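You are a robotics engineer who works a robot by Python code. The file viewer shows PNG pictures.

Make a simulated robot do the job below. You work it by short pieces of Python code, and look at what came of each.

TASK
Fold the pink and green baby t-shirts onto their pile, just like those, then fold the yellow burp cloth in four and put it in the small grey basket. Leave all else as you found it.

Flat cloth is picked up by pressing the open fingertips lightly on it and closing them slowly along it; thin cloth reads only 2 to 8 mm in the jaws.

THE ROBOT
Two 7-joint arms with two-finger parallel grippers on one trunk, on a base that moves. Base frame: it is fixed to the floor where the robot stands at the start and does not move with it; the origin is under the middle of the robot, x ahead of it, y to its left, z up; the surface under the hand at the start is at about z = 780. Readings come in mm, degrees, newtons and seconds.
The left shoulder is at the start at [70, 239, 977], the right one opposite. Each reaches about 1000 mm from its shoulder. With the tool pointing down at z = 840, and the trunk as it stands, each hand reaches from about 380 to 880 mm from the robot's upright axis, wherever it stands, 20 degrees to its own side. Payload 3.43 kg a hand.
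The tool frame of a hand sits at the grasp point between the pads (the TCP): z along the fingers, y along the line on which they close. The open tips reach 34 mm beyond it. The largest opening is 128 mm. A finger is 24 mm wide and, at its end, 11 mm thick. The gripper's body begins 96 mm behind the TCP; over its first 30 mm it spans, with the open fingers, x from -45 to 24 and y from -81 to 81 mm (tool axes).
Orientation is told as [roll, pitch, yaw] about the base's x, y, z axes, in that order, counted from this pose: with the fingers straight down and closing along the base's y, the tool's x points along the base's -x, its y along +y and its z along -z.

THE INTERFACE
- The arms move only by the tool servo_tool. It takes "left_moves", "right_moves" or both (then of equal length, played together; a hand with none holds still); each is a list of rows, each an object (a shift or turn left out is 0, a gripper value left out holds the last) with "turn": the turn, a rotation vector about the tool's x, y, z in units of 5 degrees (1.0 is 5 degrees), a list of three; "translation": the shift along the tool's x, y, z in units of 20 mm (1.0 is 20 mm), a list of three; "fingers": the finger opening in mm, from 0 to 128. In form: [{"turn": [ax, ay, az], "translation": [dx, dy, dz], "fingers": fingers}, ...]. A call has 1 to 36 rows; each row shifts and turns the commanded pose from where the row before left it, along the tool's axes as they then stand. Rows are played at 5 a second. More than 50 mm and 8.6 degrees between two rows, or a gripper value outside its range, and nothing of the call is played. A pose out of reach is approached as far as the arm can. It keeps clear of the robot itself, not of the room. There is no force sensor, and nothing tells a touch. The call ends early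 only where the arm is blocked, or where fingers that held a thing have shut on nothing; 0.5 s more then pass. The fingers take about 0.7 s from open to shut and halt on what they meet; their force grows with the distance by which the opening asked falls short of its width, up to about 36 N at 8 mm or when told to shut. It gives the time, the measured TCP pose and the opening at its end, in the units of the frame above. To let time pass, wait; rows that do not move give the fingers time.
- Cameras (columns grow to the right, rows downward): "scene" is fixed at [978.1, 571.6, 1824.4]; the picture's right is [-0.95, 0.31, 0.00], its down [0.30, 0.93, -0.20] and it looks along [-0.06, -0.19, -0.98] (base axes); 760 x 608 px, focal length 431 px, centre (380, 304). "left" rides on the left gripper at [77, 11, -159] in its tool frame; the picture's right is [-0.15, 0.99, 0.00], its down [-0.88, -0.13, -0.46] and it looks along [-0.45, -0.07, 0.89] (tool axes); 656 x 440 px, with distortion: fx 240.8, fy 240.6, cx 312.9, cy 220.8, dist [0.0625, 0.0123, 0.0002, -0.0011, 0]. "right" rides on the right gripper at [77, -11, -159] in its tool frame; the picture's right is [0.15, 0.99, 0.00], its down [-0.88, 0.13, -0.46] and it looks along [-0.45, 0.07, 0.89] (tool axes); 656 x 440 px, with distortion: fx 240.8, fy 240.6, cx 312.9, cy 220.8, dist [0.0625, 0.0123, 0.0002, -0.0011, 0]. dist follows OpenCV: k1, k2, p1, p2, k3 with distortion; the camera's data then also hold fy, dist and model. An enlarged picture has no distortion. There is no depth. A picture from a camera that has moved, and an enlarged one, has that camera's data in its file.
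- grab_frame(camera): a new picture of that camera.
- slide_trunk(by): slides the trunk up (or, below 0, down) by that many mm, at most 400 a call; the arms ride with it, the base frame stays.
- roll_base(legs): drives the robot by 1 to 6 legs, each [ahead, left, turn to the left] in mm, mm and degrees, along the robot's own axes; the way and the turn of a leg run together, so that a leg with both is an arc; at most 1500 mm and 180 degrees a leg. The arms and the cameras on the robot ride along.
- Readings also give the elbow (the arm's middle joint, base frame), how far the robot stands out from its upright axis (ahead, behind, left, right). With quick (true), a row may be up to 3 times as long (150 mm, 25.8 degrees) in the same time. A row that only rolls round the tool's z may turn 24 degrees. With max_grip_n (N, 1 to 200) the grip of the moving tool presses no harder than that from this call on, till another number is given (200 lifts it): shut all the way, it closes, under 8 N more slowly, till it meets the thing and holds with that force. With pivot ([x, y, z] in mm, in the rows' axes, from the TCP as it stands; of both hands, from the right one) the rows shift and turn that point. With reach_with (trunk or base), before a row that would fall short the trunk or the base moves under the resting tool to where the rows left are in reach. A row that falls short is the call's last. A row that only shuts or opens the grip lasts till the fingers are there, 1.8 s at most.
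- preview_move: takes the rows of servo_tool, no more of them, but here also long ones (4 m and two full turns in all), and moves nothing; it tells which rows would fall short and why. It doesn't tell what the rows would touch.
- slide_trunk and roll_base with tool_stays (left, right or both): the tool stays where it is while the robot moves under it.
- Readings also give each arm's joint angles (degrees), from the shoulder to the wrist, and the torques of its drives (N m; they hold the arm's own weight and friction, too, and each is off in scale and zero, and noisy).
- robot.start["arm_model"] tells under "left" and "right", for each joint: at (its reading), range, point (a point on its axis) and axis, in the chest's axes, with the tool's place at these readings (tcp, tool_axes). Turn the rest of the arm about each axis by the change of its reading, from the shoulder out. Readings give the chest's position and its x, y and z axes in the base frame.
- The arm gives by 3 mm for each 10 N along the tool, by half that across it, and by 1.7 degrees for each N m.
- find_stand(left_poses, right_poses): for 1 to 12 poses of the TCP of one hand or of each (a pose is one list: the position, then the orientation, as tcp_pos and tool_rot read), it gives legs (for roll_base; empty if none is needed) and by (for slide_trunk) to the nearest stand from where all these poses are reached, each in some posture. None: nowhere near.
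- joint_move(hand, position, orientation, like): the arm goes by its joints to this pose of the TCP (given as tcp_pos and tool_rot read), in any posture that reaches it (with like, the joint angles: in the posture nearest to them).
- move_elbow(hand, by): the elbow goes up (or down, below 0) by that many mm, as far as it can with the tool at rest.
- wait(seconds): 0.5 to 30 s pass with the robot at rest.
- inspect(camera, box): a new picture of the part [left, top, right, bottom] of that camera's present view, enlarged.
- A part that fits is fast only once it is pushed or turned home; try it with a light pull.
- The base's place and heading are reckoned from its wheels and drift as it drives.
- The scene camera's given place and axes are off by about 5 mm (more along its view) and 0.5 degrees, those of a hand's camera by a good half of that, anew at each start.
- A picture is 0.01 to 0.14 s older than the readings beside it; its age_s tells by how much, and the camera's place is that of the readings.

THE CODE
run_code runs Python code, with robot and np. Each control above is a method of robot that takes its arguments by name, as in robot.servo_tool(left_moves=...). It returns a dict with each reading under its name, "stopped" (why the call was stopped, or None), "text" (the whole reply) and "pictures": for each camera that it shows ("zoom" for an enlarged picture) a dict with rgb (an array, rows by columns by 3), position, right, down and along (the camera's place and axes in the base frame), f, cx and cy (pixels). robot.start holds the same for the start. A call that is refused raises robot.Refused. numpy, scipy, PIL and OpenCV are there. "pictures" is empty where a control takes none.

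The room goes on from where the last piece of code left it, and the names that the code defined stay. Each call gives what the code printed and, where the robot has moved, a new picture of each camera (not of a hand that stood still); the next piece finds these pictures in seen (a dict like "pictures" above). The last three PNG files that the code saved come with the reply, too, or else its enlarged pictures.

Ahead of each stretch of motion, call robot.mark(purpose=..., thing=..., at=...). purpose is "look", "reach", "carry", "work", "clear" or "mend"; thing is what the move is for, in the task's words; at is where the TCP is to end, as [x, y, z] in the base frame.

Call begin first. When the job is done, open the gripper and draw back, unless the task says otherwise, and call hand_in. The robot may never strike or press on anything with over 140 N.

Request:
begin()

```text
The code runs in /workdir/runs/start0.
t: 0.0
left_tcp_pos: [448.8, 347.9, 932.2]
left_tool_rot: [-0.1, 0.1, -0.1]
left_width: 128.0
left_joint angles: [129.5, 63.9, -105.3, 122.0, 115.1, -98.3, 57.6]
left_joint torques: [14.41, -9.92, 7.98, -3.2, -0.12, 0.0, -0.16]
left_elbow: [243.1, 610.0, 1108.0]
right_tcp_pos: [619.1, -23.6, 959.5]
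right_tool_rot: [0.1, 0.1, -0.1]
right_width: 128.0
right_joint angles: [113.2, 15.2, -91.8, 81.3, -68.4, 97.3, -112.7]
right_joint torques: [29.26, 0.99, 6.94, -3.31, 0.15, -0.05, 0.2]
right_elbow: [458.0, -320.0, 1142.0]
trunk travel left (down, up): [-457.0, 483.0]
robot x, y, heading: [-0.3, -0.3, -0.4]
stands out: [670.0, 300.0, 690.0, 390.0]
chest position: [3.8, 1.4, 976.5]
chest axes: [[1.0, 0.0, -0.0039], [0.0, 1.0, -0.0014], [0.0039, 0.0014, 1.0]]
at 0 s; pictures: scene, right, left
```

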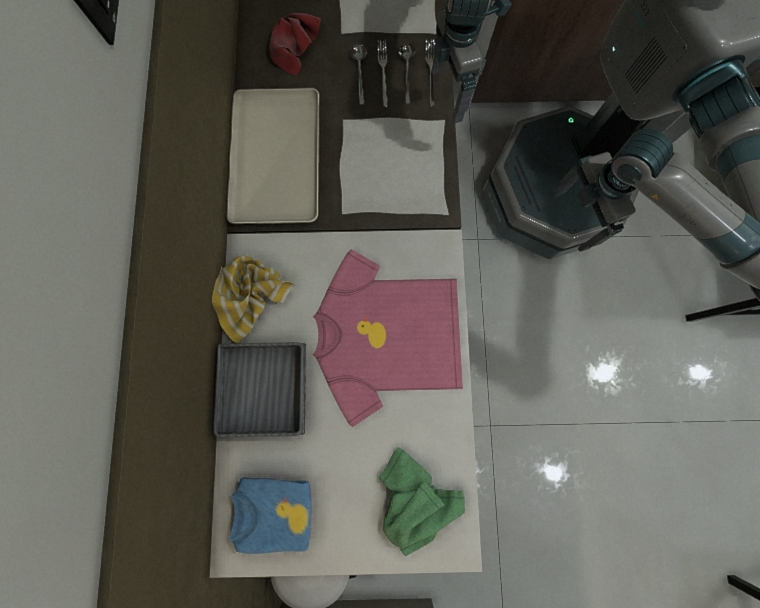

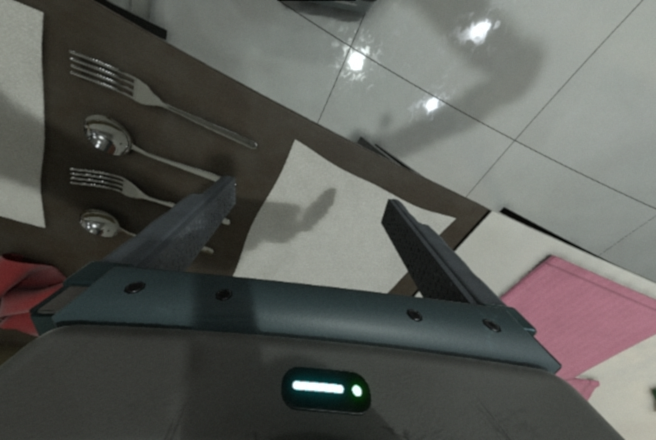

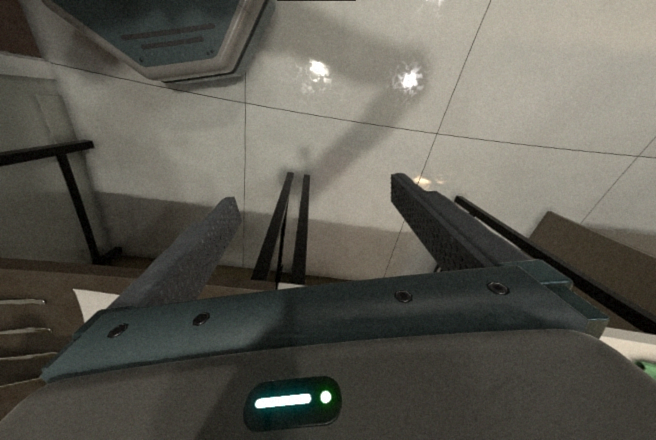

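```python
import numpy as np, cv2
from PIL import Image
print(robot.start.keys())
for k,v in robot.start['pictures'].items():
    print(k,{a:b for a,b in v.items() if a!='rgb'})
print(robot.start['arm_model'])
r=robot.inspect(camera='scene',box=[200,440,350,570]); print(r['text'])
z_blue=r['pictures']['zoom']
r=robot.inspect(camera='scene',box=[360,435,490,570]); z_green=r['pictures']['zoom']
r=robot.inspect(camera='scene',box=[195,225,495,445]); z_pink=r['pictures']['zoom']
```

```text
dict_keys(['stopped', 'text', 't', 'left_tcp_pos', 'left_tool_rot', 'left_width', 'left_joint angles', 'left_joint torques', 'left_elbow', 'right_tcp_pos', 'right_tool_rot', 'right_width', 'right_joint angles', 'right_joint torques', 'right_elbow', 'trunk travel left (down, up)', 'robot x, y, heading', 'stands out', 'chest position', 'chest axes', 'pictures', 'arm_model'])
scene {'position': array([ 978.1,  571.6, 1824.4]), 'right': array([-0.9511,  0.3088,  0.    ]), 'down': array([ 0.3028,  0.9326, -0.1962]), 'along': array([-0.0606, -0.1866, -0.9806]), 'f': 430.6, 'cx': 380.0, 'cy': 304.0, 'age_s': 0.031}
right {'position': array([ 542.2,  -35.6, 1118.2]), 'right': array([-0.1431,  0.9897,  0.0032]), 'down': array([0.882 , 0.126 , 0.4541]), 'along': array([ 0.449 ,  0.0678, -0.8909]), 'f': 240.8, 'cx': 312.9, 'cy': 220.8, 'fy': 240.6, 'dist': array([ 0.0625,  0.0123,  0.0002, -0.0011,  0.    ]), 'model': 'radial', 'age_s': 0.028}
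left {'position': array([ 372.1,  360.3, 1091.6]), 'right': array([ 0.1486,  0.9889, -0.0014]), 'down': array([ 0.8809, -0.1318,  0.4546]), 'along': array([ 0.4493, -0.0689, -0.8907]), 'f': 240.8, 'cx': 312.9, 'cy': 220.8, 'fy': 240.6, 'dist': array([ 0.0625,  0.0123,  0.0002, -0.0011,  0.    ]), 'model': 'radial', 'age_s': 0.044}
{'left': {'at': [129.49, 63.93, -105.33, 122.04, 115.06, -98.3, 57.55], 'range': [[-66.0, 170.0], [-23.0, 147.0], [-147.0, 147.0], [2.0, 144.0], [-164.0, 164.0], [-115.0, 115.0], [-172.0, 172.0]], 'point': [[66.2, 161.9, 0.8], [66.2, 238.1, 0.9], [109.7, 353.5, 37.2], [238.3, 608.9, 133.2], [319.1, 536.3, 162.8], [440.1, 345.0, 196.4], [440.5, 345.0, 141.4]], 'axis': [[0.0, -1.0, -0.0014], [-0.6389, -0.0011, 0.7693], [-0.3381, -0.8979, -0.282], [0.4335, 0.1174, -0.8935], [-0.5287, 0.836, -0.1466], [-0.8447, -0.5353, -0.006], [-0.0063, -0.0013, 1.0]], 'slides': [False, False, False, False, False, False, False], 'tcp': [441.6, 345.3, -39.6], 'tool_axes': [[-1.0, 0.0015, -0.0063], [0.0015, 1.0, 0.0013], [0.0063, 0.0013, -1.0]]}, 'right': {'at': [113.18, 15.19, -91.77, 81.29, -68.44, 97.31, -112.67], 'range': [[-66.0, 170.0], [-23.0, 147.0], [-147.0, 147.0], [2.0, 144.0], [-164.0, 164.0], [-115.0, 115.0], [-172.0, 172.0]], 'point': [[66.2, -164.7, 0.4], [66.2, -240.8, 0.3], [180.1, -274.6, 49.5], [453.9, -321.8, 166.8], [522.6, -236.7, 193.3], [610.4, -27.6, 224.0], [610.7, -27.3, 169.0]], 'axis': [[0.0, -1.0, -0.0014], [0.3972, 0.0013, -0.9177], [0.8857, -0.2626, 0.3829], [-0.3895, 0.0286, 0.9206], [0.3839, 0.9136, 0.1341], [-0.9218, 0.3878, -0.0029], [0.0054, 0.0053, -1.0]], 'slides': [False, False, False, False, False, False, False], 'tcp': [611.7, -26.3, -12.0], 'tool_axes': [[-1.0, 0.0025, -0.0054], [0.0025, 1.0, 0.0053], [0.0054, 0.0053, -1.0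]]}}
4.68 times; it has an f, cx and cy of its own
at 0 s; pictures: 002_zoom.png, 003_zoom.png, 004_zoom.png
```

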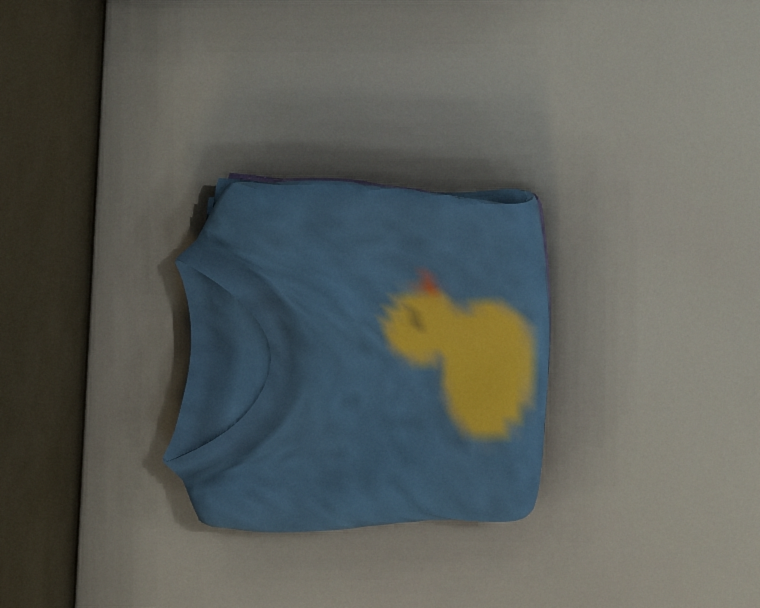

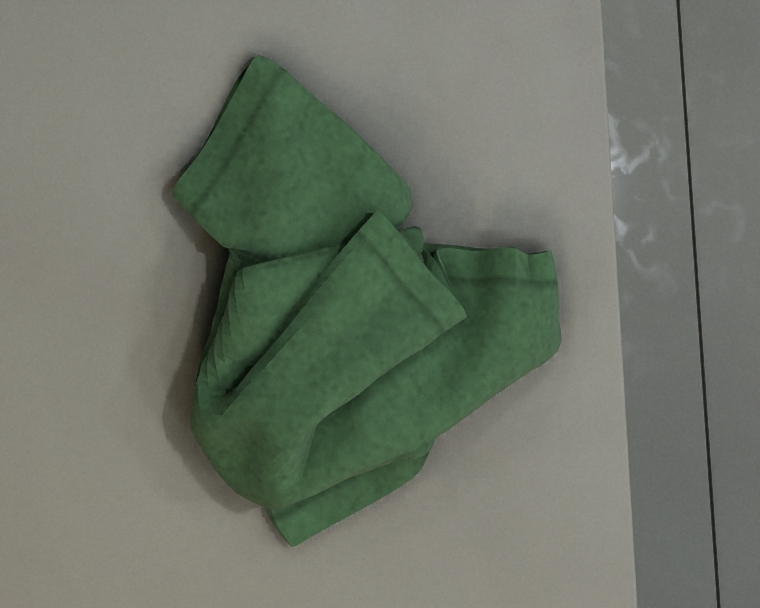

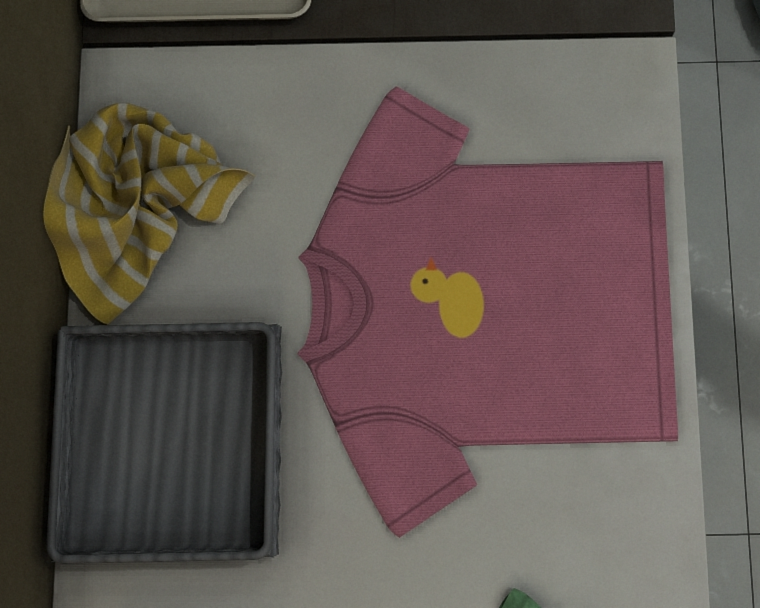

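```python
from scipy.spatial.transform import Rotation as Rot
def ray(p,u,v):
    if 'dist' in p and p.get('dist') is not None:
        K=np.array([[p['f'],0,p['cx']],[0,p.get('fy',p['f']),p['cy']],[0,0,1.]])
        x,y=cv2.undistortPoints(np.array([[[u,v]]],float),K,np.array(p['dist']))[0,0]
    else:
        x=(u-p['cx'])/p['f'];y=(v-p['cy'])/p['f']
    d=np.array(p['along'])+x*np.array(p['right'])+y*np.array(p['down'])
    return np.array(p['position'],float),d
def px2w(p,u,v,z=780):
    o,d=ray(p,u,v); return o+d*(z-o[2])/d[2]
def w2px(p,P):
    P=np.asarray(P,float); d=P-np.array(p['position'])
    zc=d@np.array(p['along']); x=d@np.array(p['right'])/zc; y=d@np.array(p['down'])/zc
    if 'dist' in p and p.get('dist') is not None:
        k1,k2,p1,p2,k3=p['dist']; r2=x*x+y*y; f=1+k1*r2+k2*r2**2+k3*r2**3
        x,y=x*f+2*p1*x*y+p2*(r2+2*x*x), y*f+p1*(r2+2*y*y)+2*p2*x*y
    u=p['f']*x+p['cx']; v=p.get('fy',p['f'])*y+p['cy']
    u=np.where(zc>0,u,-1e4)
    return np.stack([u,v],-1)
S=robot.start['pictures']['scene']
for n,uv in dict(nearR=(461,230),nearL=(482,571),farL=(210,577),farR=(227,233),dark_near=(455,100),dark_near2=(460,228)).items():
    print(n,px2w(S,*uv).round(1))
R0=robot.start['pictures']['right']
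for n,uv in dict(nearR=(490,210),hem=(552,256),nap1=(296,140),nap2=(456,218)).items():
    print(n,px2w(R0,*uv).round(1))
def tri(pairs):
    A=np.zeros((3,3));b=np.zeros(3)
    for p,uv in pairs:
        o,d=ray(p,*uv); d=d/np.linalg.norm(d); M=np.eye(3)-np.outer(d,d); A+=M;b+=M@o
    X=np.linalg.solve(A,b)
    return X,[np.round(w2px(p,X)-np.array(uv),1) for p,uv in pairs]
print(tri([(R0,(552,256)),(z_pink,(662,161))]))
print(tri([(R0,(490,210)),(z_pink,(674,37))]))
print(tri([(R0,(296,140)),(S,(445,120))]))
print(tri([(R0,(456,218)),(S,(449,214))]))
```

```text
nearR [656.5 253.1 780. ]
nearL [ 885.1 1012.   780. ]
farL [1457.2  838.8  780. ]
farR [1228.6   75.9  780. ]
dark_near [ 543.1 -104.5  780. ]
dark_near2 [657.1 247.2 780. ]
nearR [657.1 250.  780. ]
hem [721.  378.2 780. ]
nap1 [595.7 -49.6 780. ]
nap2 [676.7 207.4 780. ]
(array([715.52561992, 370.51823411, 787.31394584]), [array([ 1.5, -0.7]), array([-2.1, -0.3])])
(array([656.64425887, 251.36489942, 779.08869861]), [array([ 0.7, -0.4]), array([-1. , -0.1])])
(array([593.84185794, -49.00333327, 791.08543282]), [array([ 0.1, -0.1]), array([-0.,  0.])])
(array([673.55888928, 203.96999871, 785.66479012]), [array([ 0.7, -0.5]), array([-0.4, -0.1])])
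at 0 s; pictures: none, as the robot has not moved
```

```python
TH=np.radians(-16.8)
O=np.array([656.6,252.,0])
EX=np.array([np.cos(TH),np.sin(TH),0]);EY=np.array([-np.sin(TH),np.cos(TH),0]);EZ=np.array([0,0,1.])
RT=np.stack([EX,EY,EZ],1)
def T2W(p): return O+np.asarray(p,float)@RT.T
def W2T(p): return (np.asarray(p,float)-O)@RT
def ortho(p,x0=-60,x1=660,y0=-60,y1=860,z=780,s=1.2,name='o.png',grid=50,gain=1.3,pts=None):
    H=int((x1-x0)*s);W=int((y1-y0)*s)
    X=x1-(np.arange(H)+.5)/s;Y=y1-(np.arange(W)+.5)/s
    YY,XX=np.meshgrid(Y,X)
    P=T2W(np.stack([XX,YY,np.full_like(XX,z)],-1))
    uv=w2px(p,P).astype(np.float32)
    im=cv2.remap(np.ascontiguousarray(p['rgb']),uv[...,0],uv[...,1],cv2.INTER_CUBIC)
    im=np.clip(im.astype(float)*gain,0,255).astype(np.uint8)
    if grid:
        ov=im.copy()
        for x in np.arange(np.ceil(x0/grid)*grid,x1,grid):
            r=int((x1-x)*s);cv2.line(ov,(0,r),(W,r),(255,255,255),1)
        for y in np.arange(np.ceil(y0/grid)*grid,y1,grid):
            c=int((y1-y)*s);cv2.line(ov,(c,0),(c,H),(255,255,255),1)
        im=cv2.addWeighted(im,.8,ov,.2,0)
        for x in np.arange(np.ceil(x0/grid)*grid,x1,grid):
            r=int((x1-x)*s);cv2.putText(im,str(int(x)),(2,r-2),0,.4,(0,255,255),1)
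        for y in np.arange(np.ceil(y0/grid)*grid,y1,grid):
            c=int((y1-y)*s);cv2.putText(im,str(int(y)),(c+2,12),0,.4,(0,255,255),1)
    if pts is not None:
        for q in pts: cv2.circle(im,(int((y1-q[1])*s),int((x1-q[0])*s)),4,(255,0,0),1)
    if name: Image.fromarray(im).save(name)
    return im
def look(x0=-60,x1=660,y0=-60,y1=860,z=780,s=None,name='o.png',**k):
    c=w2px(S,T2W([[x,y,z] for x in (x0,x1) for y in (y0,y1)]))
    box=[int(max(0,c[:,0].min())),int(max(0,c[:,1].min())),int(min(760,c[:,0].max())),int(min(608,c[:,1].max()))]
    p=robot.inspect(camera='scene',box=box)['pictures']['zoom']
    if s is None: s=min(1100/(y1-y0),900/(x1-x0))
    ortho(p,x0,x1,y0,y1,z,s,name,**k)
    return p
def pT(p,u,v,z=780): return W2T(px2w(p,u,v,z))
p=look()
p=look(380,640,520,800,z=800,name='o2.png',grid=20)
p=look(-20,300,470,820,name='o3.png',grid=20)
print(W2T([0,0,0]),W2T(robot.start['left_tcp_pos']),W2T(robot.start['right_tcp_pos']),W2T(S['position']))
```

```text
[-555.73996925 -431.02279125    0.        ] [-226.64914091   31.74613241  932.2       ] [  43.75768208 -274.67594591  959.5       ] [ 215.40365615  398.88303413 1824.4       ]
at 0 s; pictures: o.png, o2.png, o3.png
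```

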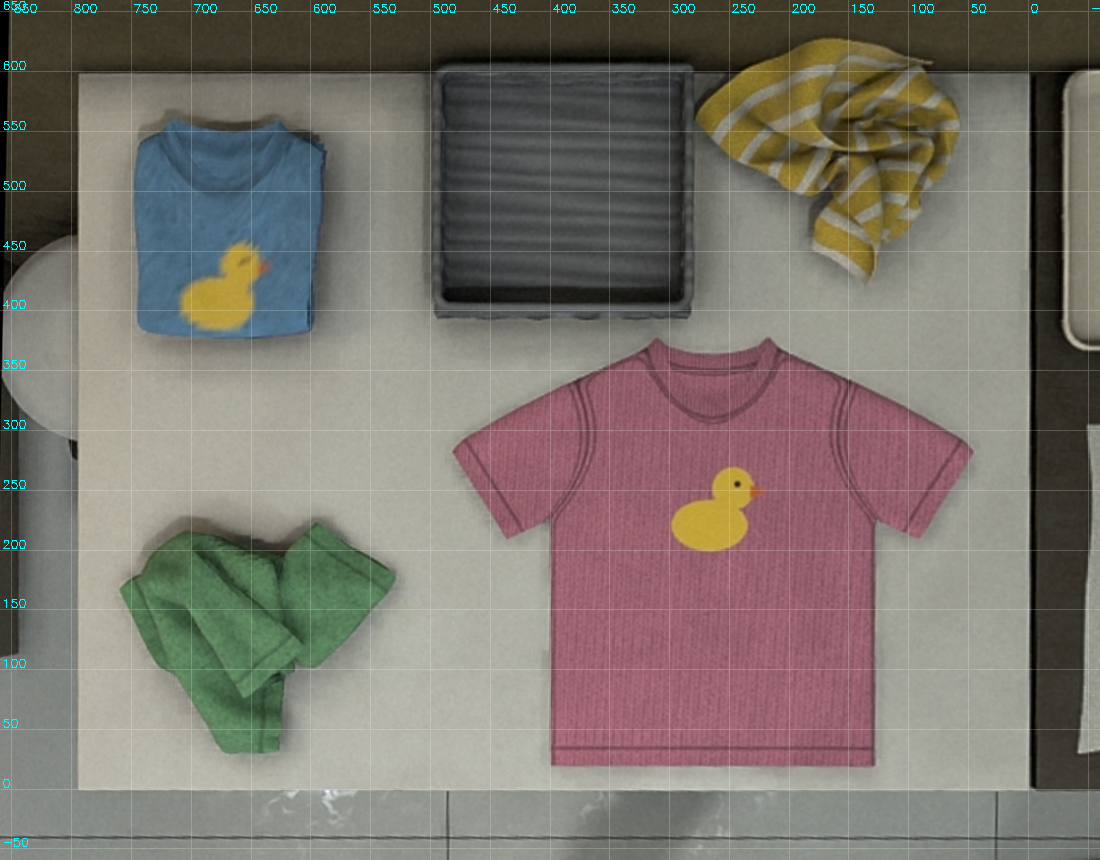

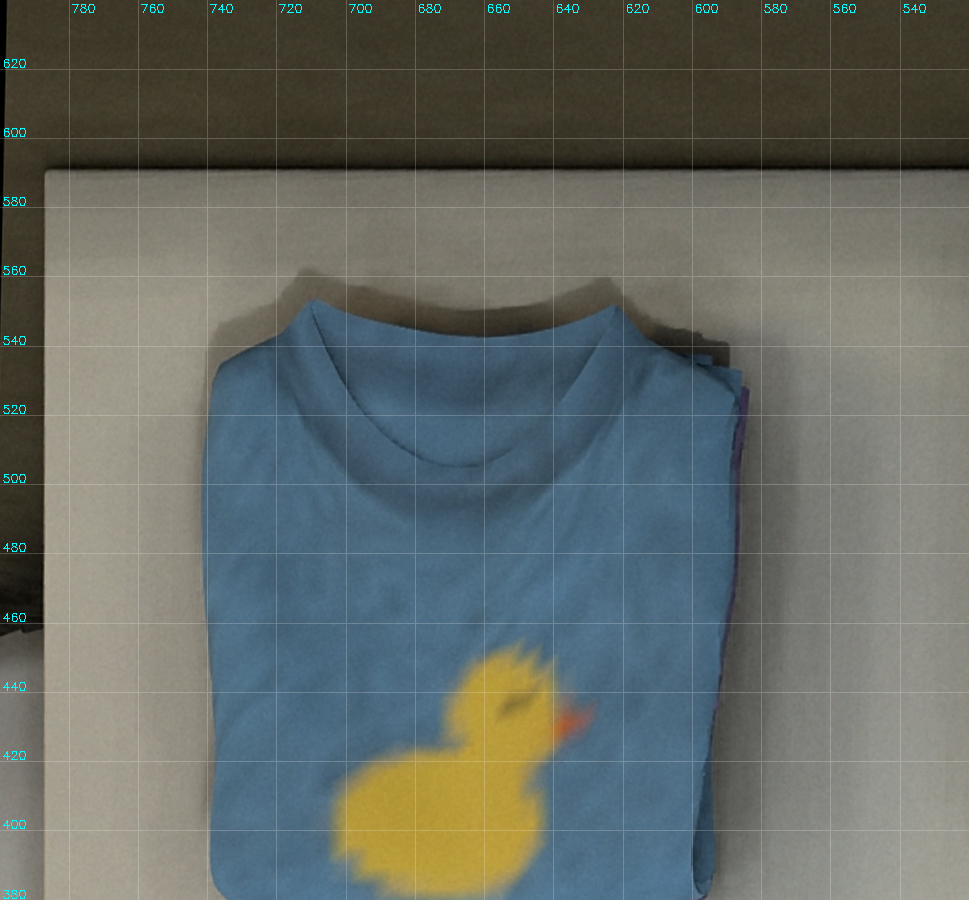

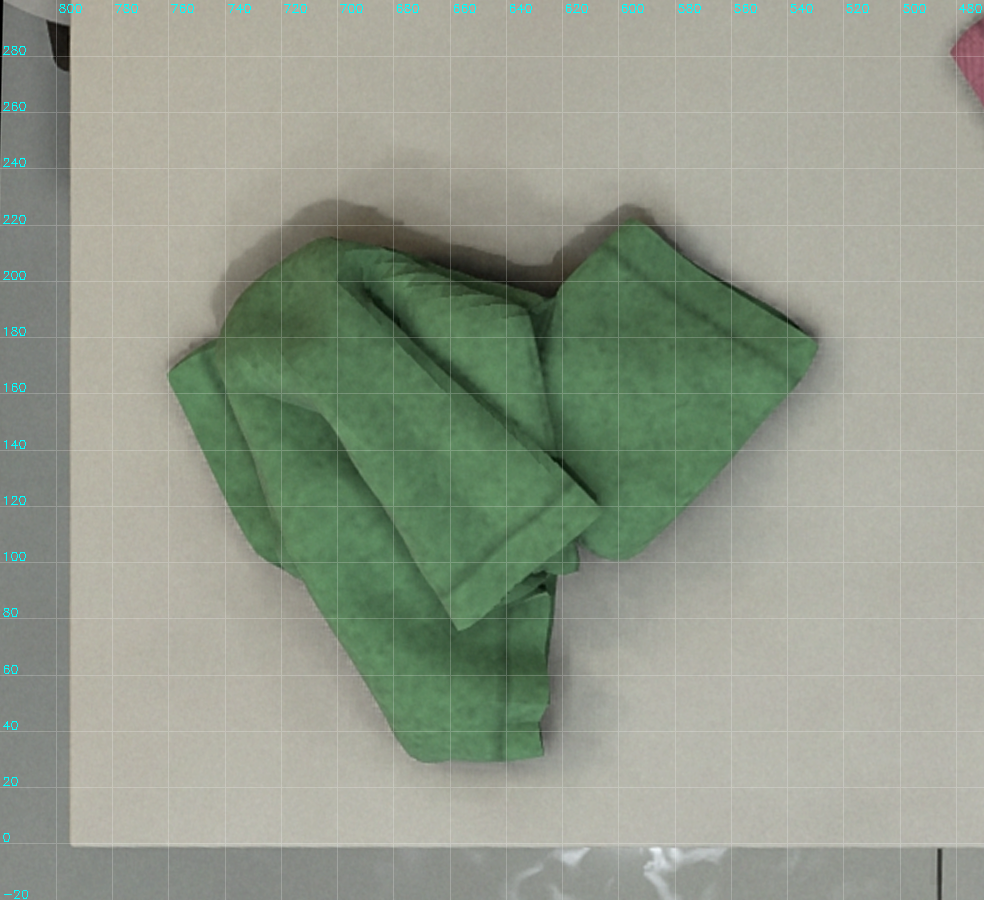

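```python
a=ortho(S,-1400,500,-900,1500,z=0,s=.45,name='o.png',grid=200)
L0=robot.start['pictures']['left']
a=ortho(L0,-1000,700,-900,1500,z=0,s=.45,name='o2.png',grid=200)
p=look(400,660,20,300,z=790,name='o3.png',grid=20)
```

```text
at 0 s; pictures: o.png, o2.png, o3.png
```

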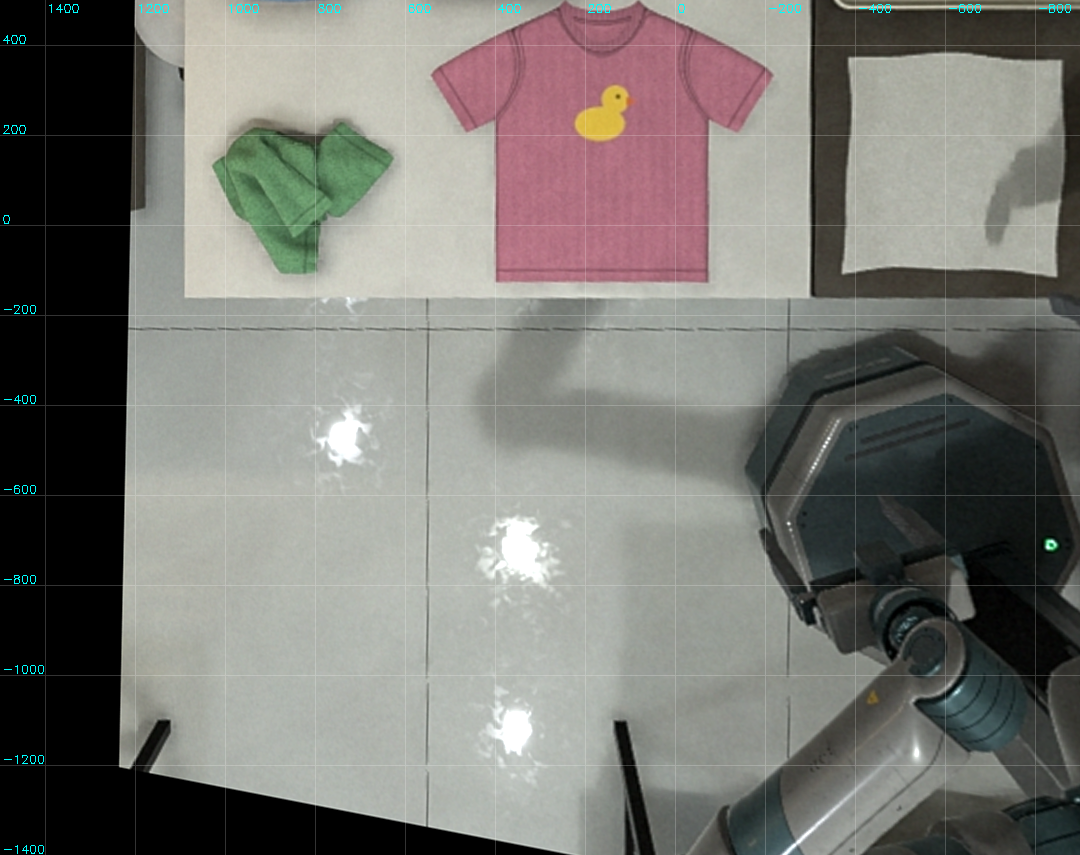

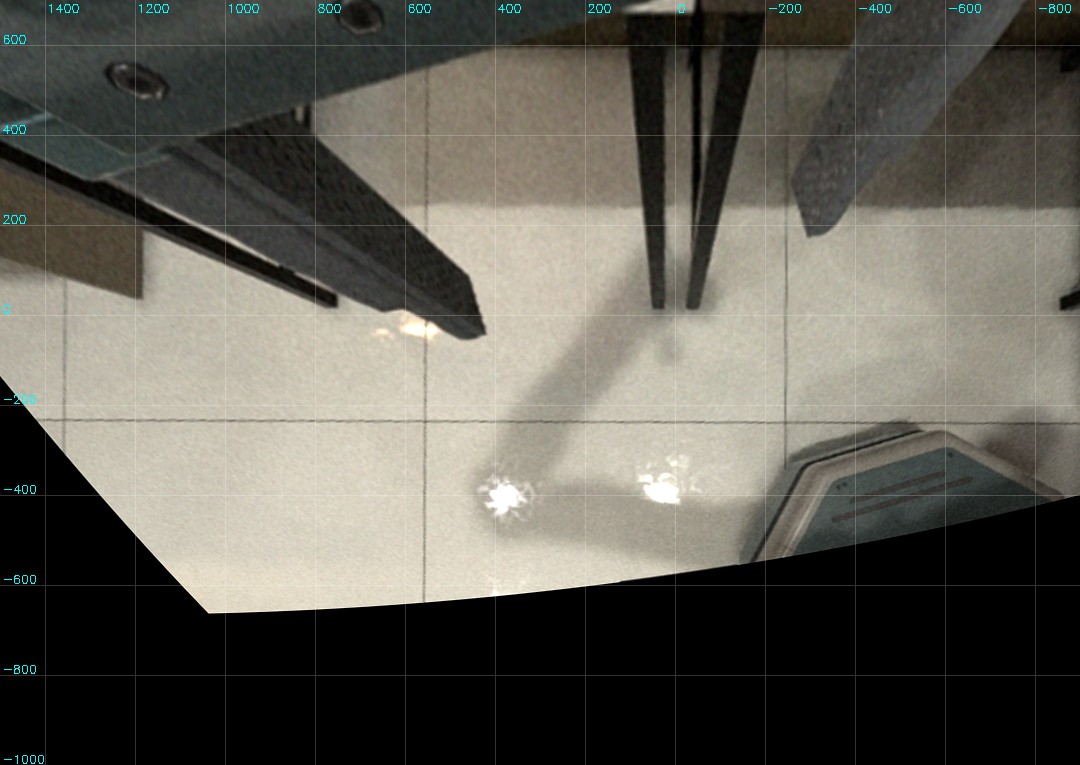

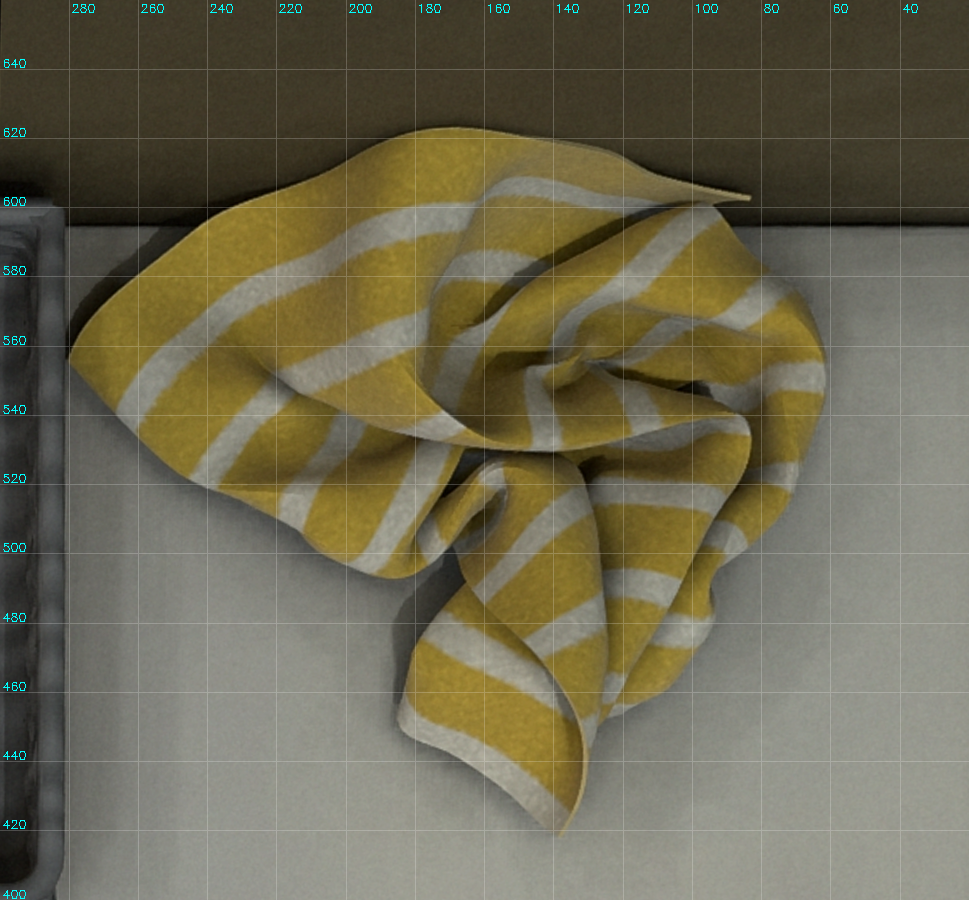

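```python
r=robot.inspect(camera='scene',box=[295,280,415,380])
r=robot.inspect(camera='scene',box=[220,465,330,560])
r=robot.inspect(camera='right',box=[490,230,656,400])
```

```text
at 0 s; pictures: 009_zoom.png, 010_zoom.png, 011_zoom.png
```

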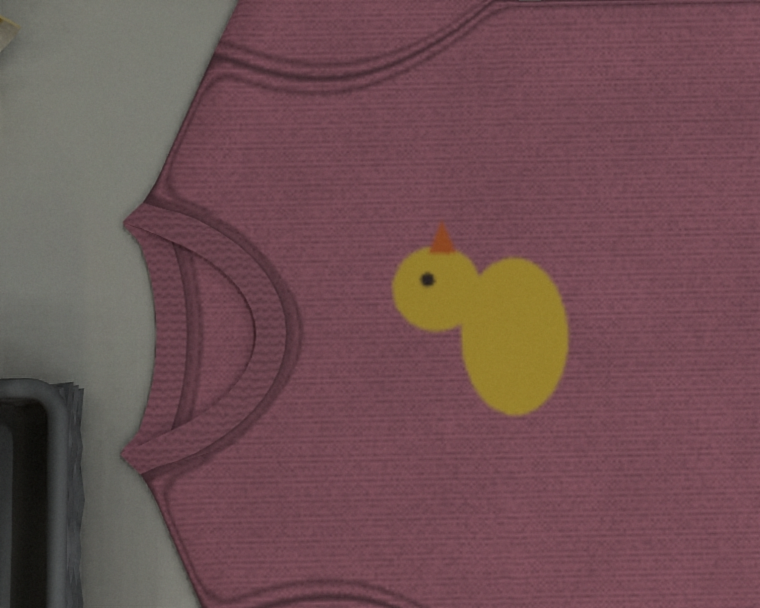

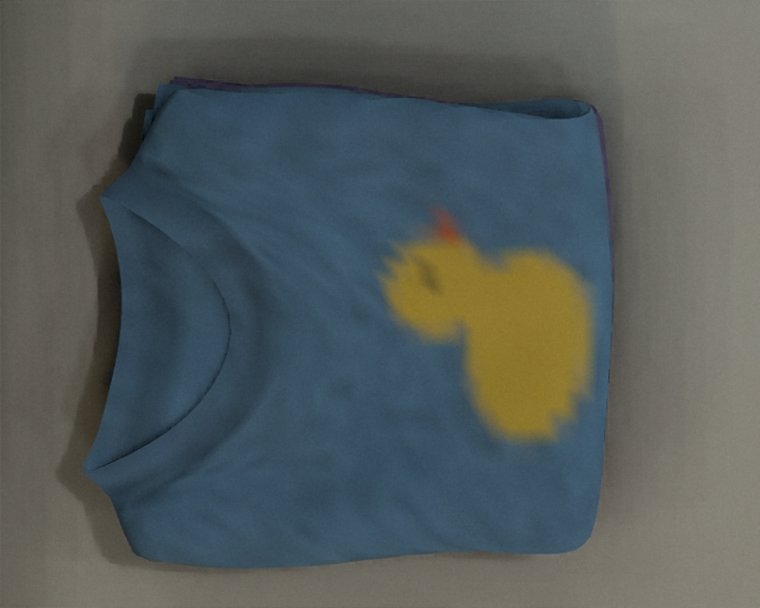

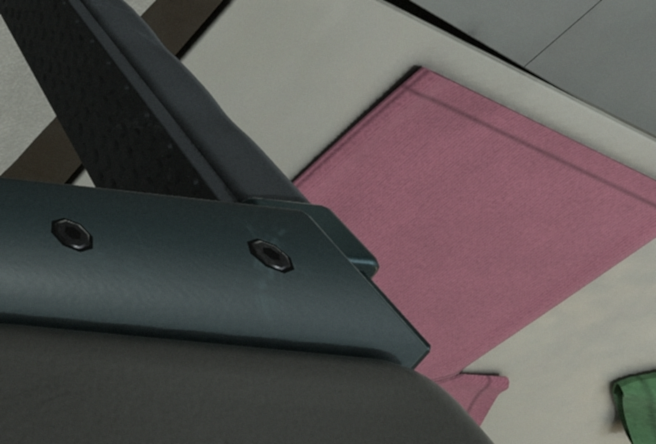

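```python
import time
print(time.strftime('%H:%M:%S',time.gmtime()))
AM=robot.start['arm_model']
R0m=np.diag([-1.,1,-1])
def rpy2R(r): return Rot.from_euler('xyz',r,degrees=True).as_matrix()@R0m
def R2rpy(R): return Rot.from_matrix(R@R0m).as_euler('xyz',degrees=True)
def fk(h,q):
    m=AM[h]; R=np.eye(3); t=np.zeros(3); pts=[];axs=[]
    for i in range(7):
        a=np.array(m['axis'][i]);a/=np.linalg.norm(a);p=np.array(m['point'][i])
        pts.append(R@p+t);axs.append(R@a)
        Ri=Rot.from_rotvec(a*np.radians(q[i]-m['at'][i])).as_matrix()
        t=t+R@(p-Ri@p);R=R@Ri
    return R@np.array(m['tcp'])+t,R@np.array(m['tool_axes']).T,np.array(pts),np.array(axs)
def ik(h,P,Rg,q0,it=150):
    q=np.array(q0,float);rg=np.array(AM[h]['range']);mid=rg.mean(1);half=(rg[:,1]-rg[:,0])/2
    for k in range(it):
        p,R,pts,axs=fk(h,q)
        e=np.r_[(P-p)/300,Rot.from_matrix(Rg@R.T).as_rotvec()]
        J=np.r_[np.cross(axs,p-pts).T/300,axs.T]
        Jp=J.T@np.linalg.inv(J@J.T+1e-3*np.eye(6))
        g=-((q-mid)/half)**5*0.3*(k<it-15)
        dq=Jp@e+(np.eye(7)-Jp@J)@g
        dq*=min(1,.25/max(1e-9,np.abs(dq).max()))
        q=np.clip(q+np.degrees(dq),rg[:,0],rg[:,1])
    return q,np.linalg.norm(e),np.minimum(q-rg[:,0],rg[:,1]-q).min(),pts
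def TR(yaw=0,lean=(0,0)):
    # tool orientation in table axes; lean = (toward +X, toward +Y) in degrees in which the FINGERS point
    v=np.radians([lean[1],-lean[0],0])
    return Rot.from_rotvec(v).as_matrix()@Rot.from_euler('z',yaw,degrees=True).as_matrix()@R0m
def test(stand,zc,poses):
    Rb=Rot.from_euler('z',stand[2],degrees=True).as_matrix()
    for nm,h,P,R in poses:
        q,e,m,pts=ik(h,Rb.T@(np.array(P)-[stand[0],stand[1],zc]),Rb.T@R,AM[h]['at'],60)
        print(nm,h,'err%.3f'%e,'margin%.0f'%m,q.round(0),'elb',(Rb@pts[3]+[stand[0],stand[1],zc]).round(0))
def tip(P,R): return np.array(P)-34*R[:,2]
poses=[]
for nm,Y,z,l in [('Rgrab',190,780,0),('Rtop',330,930,15),('Rlay',190,785,35)]:
    R=TR(0,(0,l)); poses+=[(nm,'right',tip([343,Y,z],R),R),(nm,'left',tip([34,Y,z],R),R)]
for nm,Y,z,l in [('Lgrab',341,780,0),('Ltop',200,930,-15),('Llay',341,785,-35)]:
    R=TR(0,(0,l)); poses+=[(nm,'left',tip([343,Y,z],R),R),(nm,'right',tip([34,Y,z],R),R)]
test((-400,265,0),1200,poses)
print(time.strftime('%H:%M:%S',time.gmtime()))
```

```text
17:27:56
Rgrab right err0.000 margin33 [  80.   10.  -97.   54.  -93.   77. -135.] elb [  87.  -18. 1124.]
Rgrab left err0.000 margin30 [  78.    7. -101.  108.   74.  -82.  104.] elb [  84.  520. 1104.]
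Rtop right err0.000 margin27 [  89.    4.  -89.   52.  -81.   79. -132.] elb [  96.   29. 1192.]
Rtop left err0.000 margin23 [ 104.   14. -107.  121.   99.  -86.  103.] elb [  78.  578. 1297.]
Rlay right err0.000 margin16 [  66.   23.  -71.   57.  -82.   69. -156.] elb [  42. -114. 1044.]
Rlay left err0.000 margin5 [  83.  -18. -114.   81.   93. -102.  100.] elb [  61.  345. 1138.]
Lgrab left err0.000 margin33 [ 76.  11. -88.  54.  80. -82.  44.] elb [  82.  549. 1104.]
Lgrab right err0.000 margin28 [  81.    5. -105.  108. -103.   78.  -75.] elb [  90.   17. 1128.]
Ltop left err0.000 margin27 [ 86.   4. -83.  53.  93. -82.  48.] elb [  95.  499. 1176.]
Ltop right err0.000 margin23 [ 105.   14. -108.  121.  -81.   85.  -77.] elb [  77.  -46. 1303.]
Llay left err0.000 margin44 [ 64.  23. -66.  57.  95. -71.  24.] elb [  38.  640. 1036.]
Llay right err0.000 margin4 [  84.  -19. -116.   81.  -86.  100.  -80.] elb [  59.  189. 1145.]
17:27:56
at 0 s; pictures: none, as the robot has not moved
```

```python
last=robot.start
def base_T(r=None):
    r=r or last
    x,y,h=r['robot x, y, heading']; p=W2T([x,y,0]); return np.array([p[0],p[1],h-np.degrees(TH)])
def leg_to(X,Y,H):
    b=base_T(); d=Rot.from_euler('z',-b[2],degrees=True).apply([X-b[0],Y-b[1],0])[:2]
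    th=np.radians(H-b[2])
    V=np.eye(2) if abs(th)<1e-4 else np.array([[np.sin(th),-(1-np.cos(th))],[1-np.cos(th),np.sin(th)]])/th
    a=np.linalg.solve(V,d); return [float(a[0]),float(a[1]),float(H-b[2])]
robot.mark(purpose='reach',thing='pink baby t-shirt',at=T2W([219,241,1170]).tolist())
last=robot.slide_trunk(by=200)
lg=leg_to(-400,265,0);print(lg)
last=robot.roll_base(legs=[lg]);print(last['text']);print(base_T())
```

```text
[254.5405218217374, 669.3178188083816, -16.400000000000002]
t: 7.6
left_tcp_pos: [877.4, 838.0, 1132.2]
left_tool_rot: [-0.1, 0.1, -17.0]
left_width: 128.0
left_joint angles: [129.4, 64.0, -105.3, 122.1, 115.1, -98.3, 57.6]
left_joint torques: [14.58, -10.43, 7.88, -3.19, -0.24, -0.02, -0.2]
left_elbow: [756.0, 1150.0, 1308.0]
right_tcp_pos: [931.9, 432.8, 1159.6]
right_tool_rot: [0.1, 0.2, -17.1]
right_width: 128.0
right_joint angles: [113.1, 15.2, -91.7, 81.4, -68.5, 97.4, -112.6]
right_joint torques: [28.3, 0.14, 6.37, -2.53, -0.02, -0.11, 0.01]
right_elbow: [692.0, 196.0, 1342.0]
trunk travel left (down, up): [-658.0, 282.0]
robot x, y, heading: [347.3, 637.2, -17.0]
stands out: [670.0, 300.0, 690.0, 390.0]
chest position: [351.2, 635.9, 1177.0]
chest axes: [[0.9566, -0.2914, -0.0038], [0.2913, 0.9566, -0.0012], [0.0039, 0.0, 1.0]]
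[-4.07433969e+02  2.79361936e+02 -2.00000000e-01]
at 8 s; pictures: scene, right, left
```

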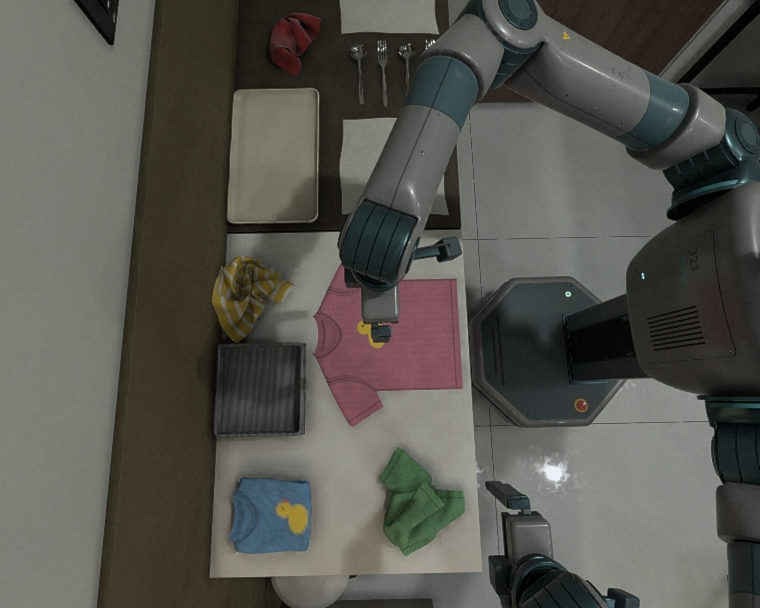

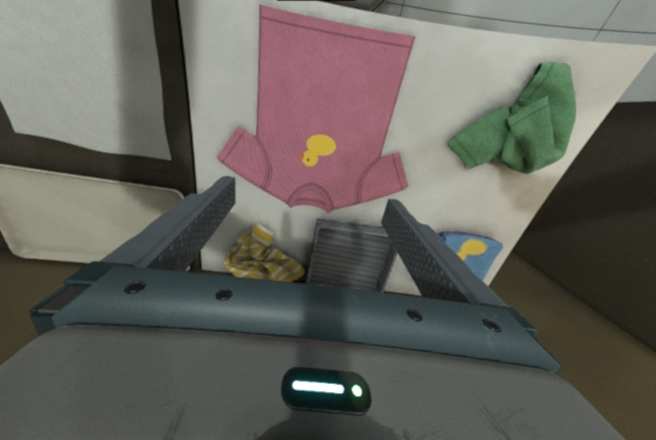

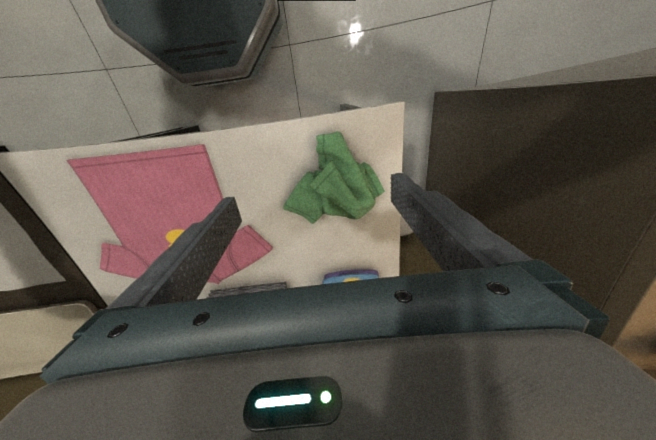

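```python
R1=robot.inspect(camera='right',box=[180,0,500,215])['pictures']['zoom']
L1=robot.inspect(camera='left',box=[50,100,310,290])['pictures']['zoom']
ortho(R1,-20,420,20,520,name='o.png',s=2,grid=20,gain=1.2)
ortho(L1,-20,420,20,520,name='o2.png',s=2,grid=20,gain=1.2)
ortho(z_pink,-20,420,20,520,name='o3.png',s=2,grid=20,gain=1.4)
```

```text
at 8 s; pictures: o.png, o2.png, o3.png
```

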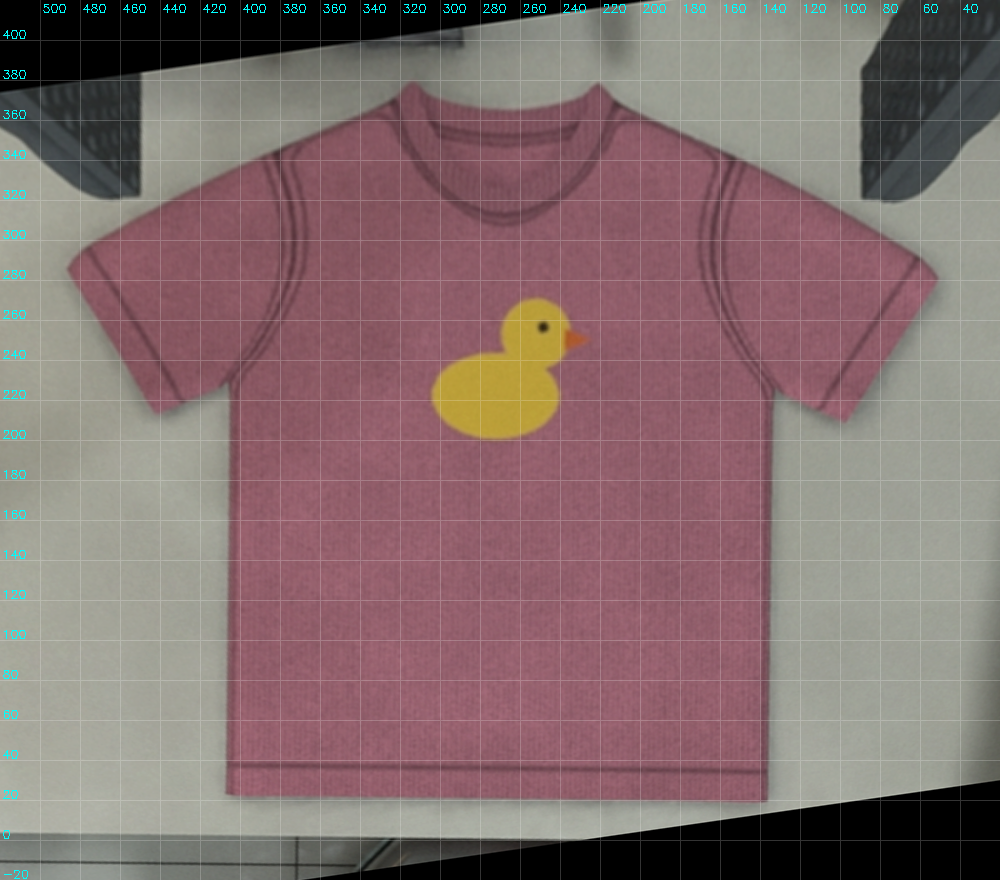

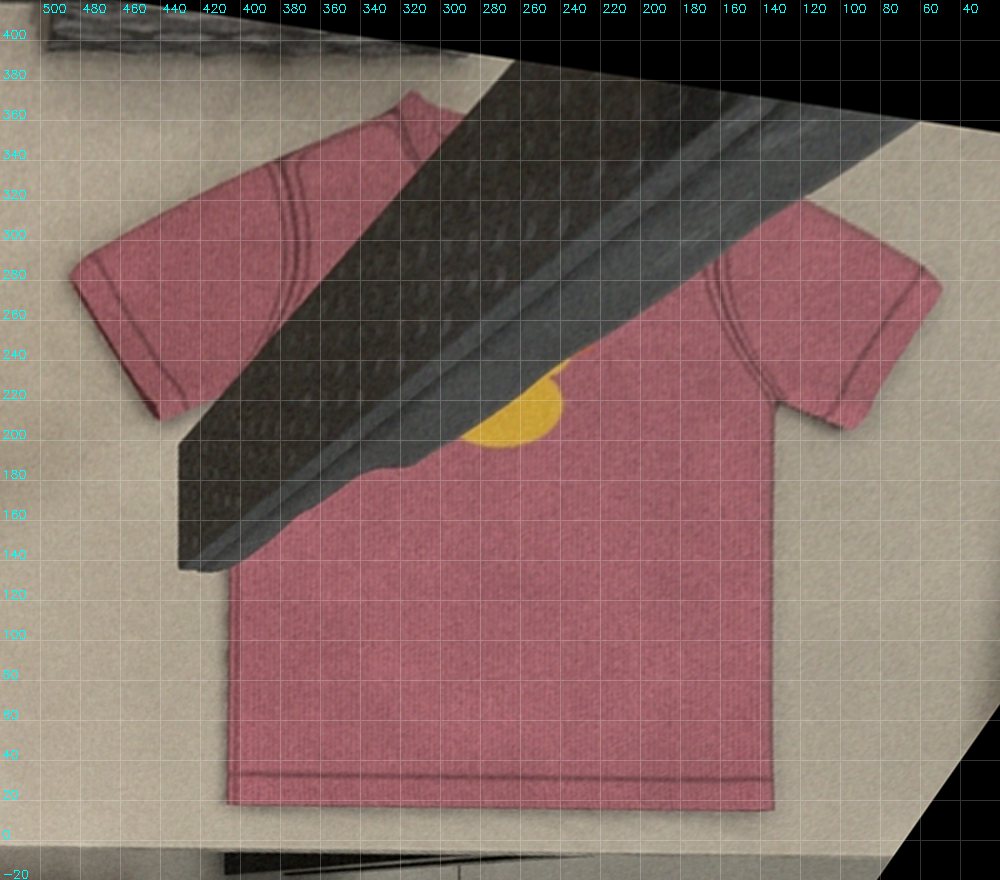

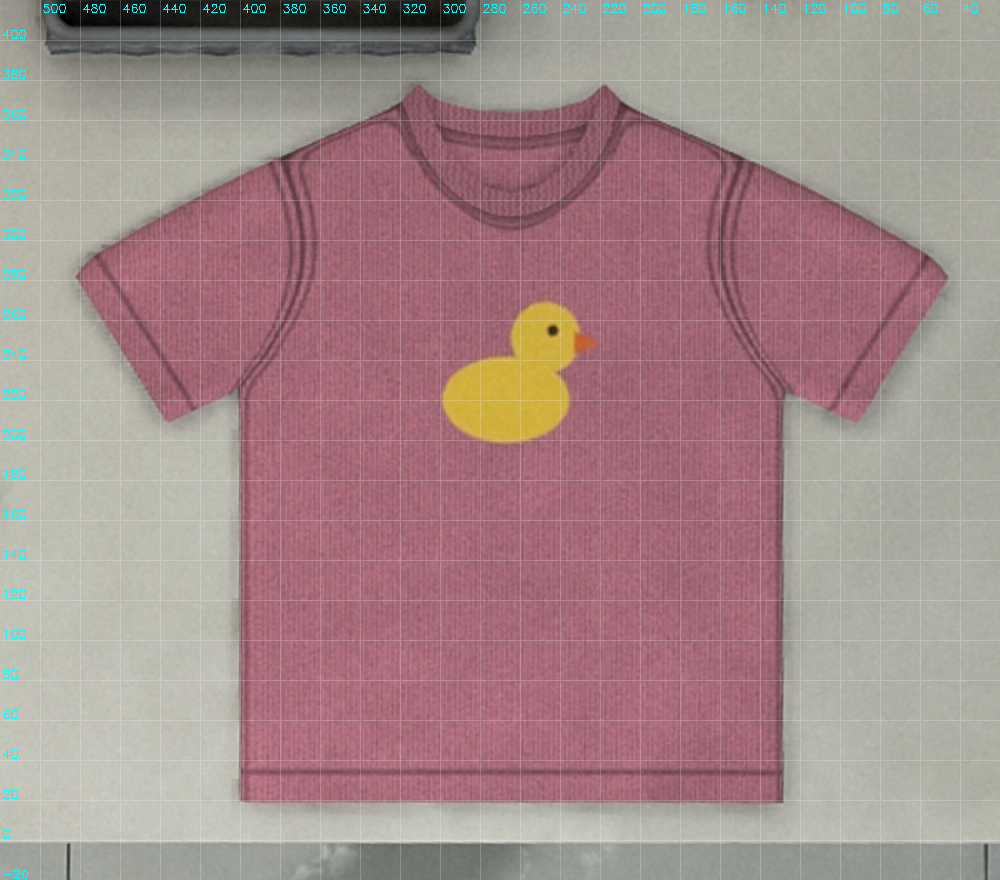

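```python
Gr=robot.inspect(camera='right',box=[430,55,610,185])['pictures']['zoom']
Gl=robot.inspect(camera='left',box=[260,120,415,230])['pictures']['zoom']
Br=robot.inspect(camera='right',box=[410,210,530,290])['pictures']['zoom']
```

```text
at 8 s; pictures: 017_zoom.png, 018_zoom.png, 019_zoom.png
```

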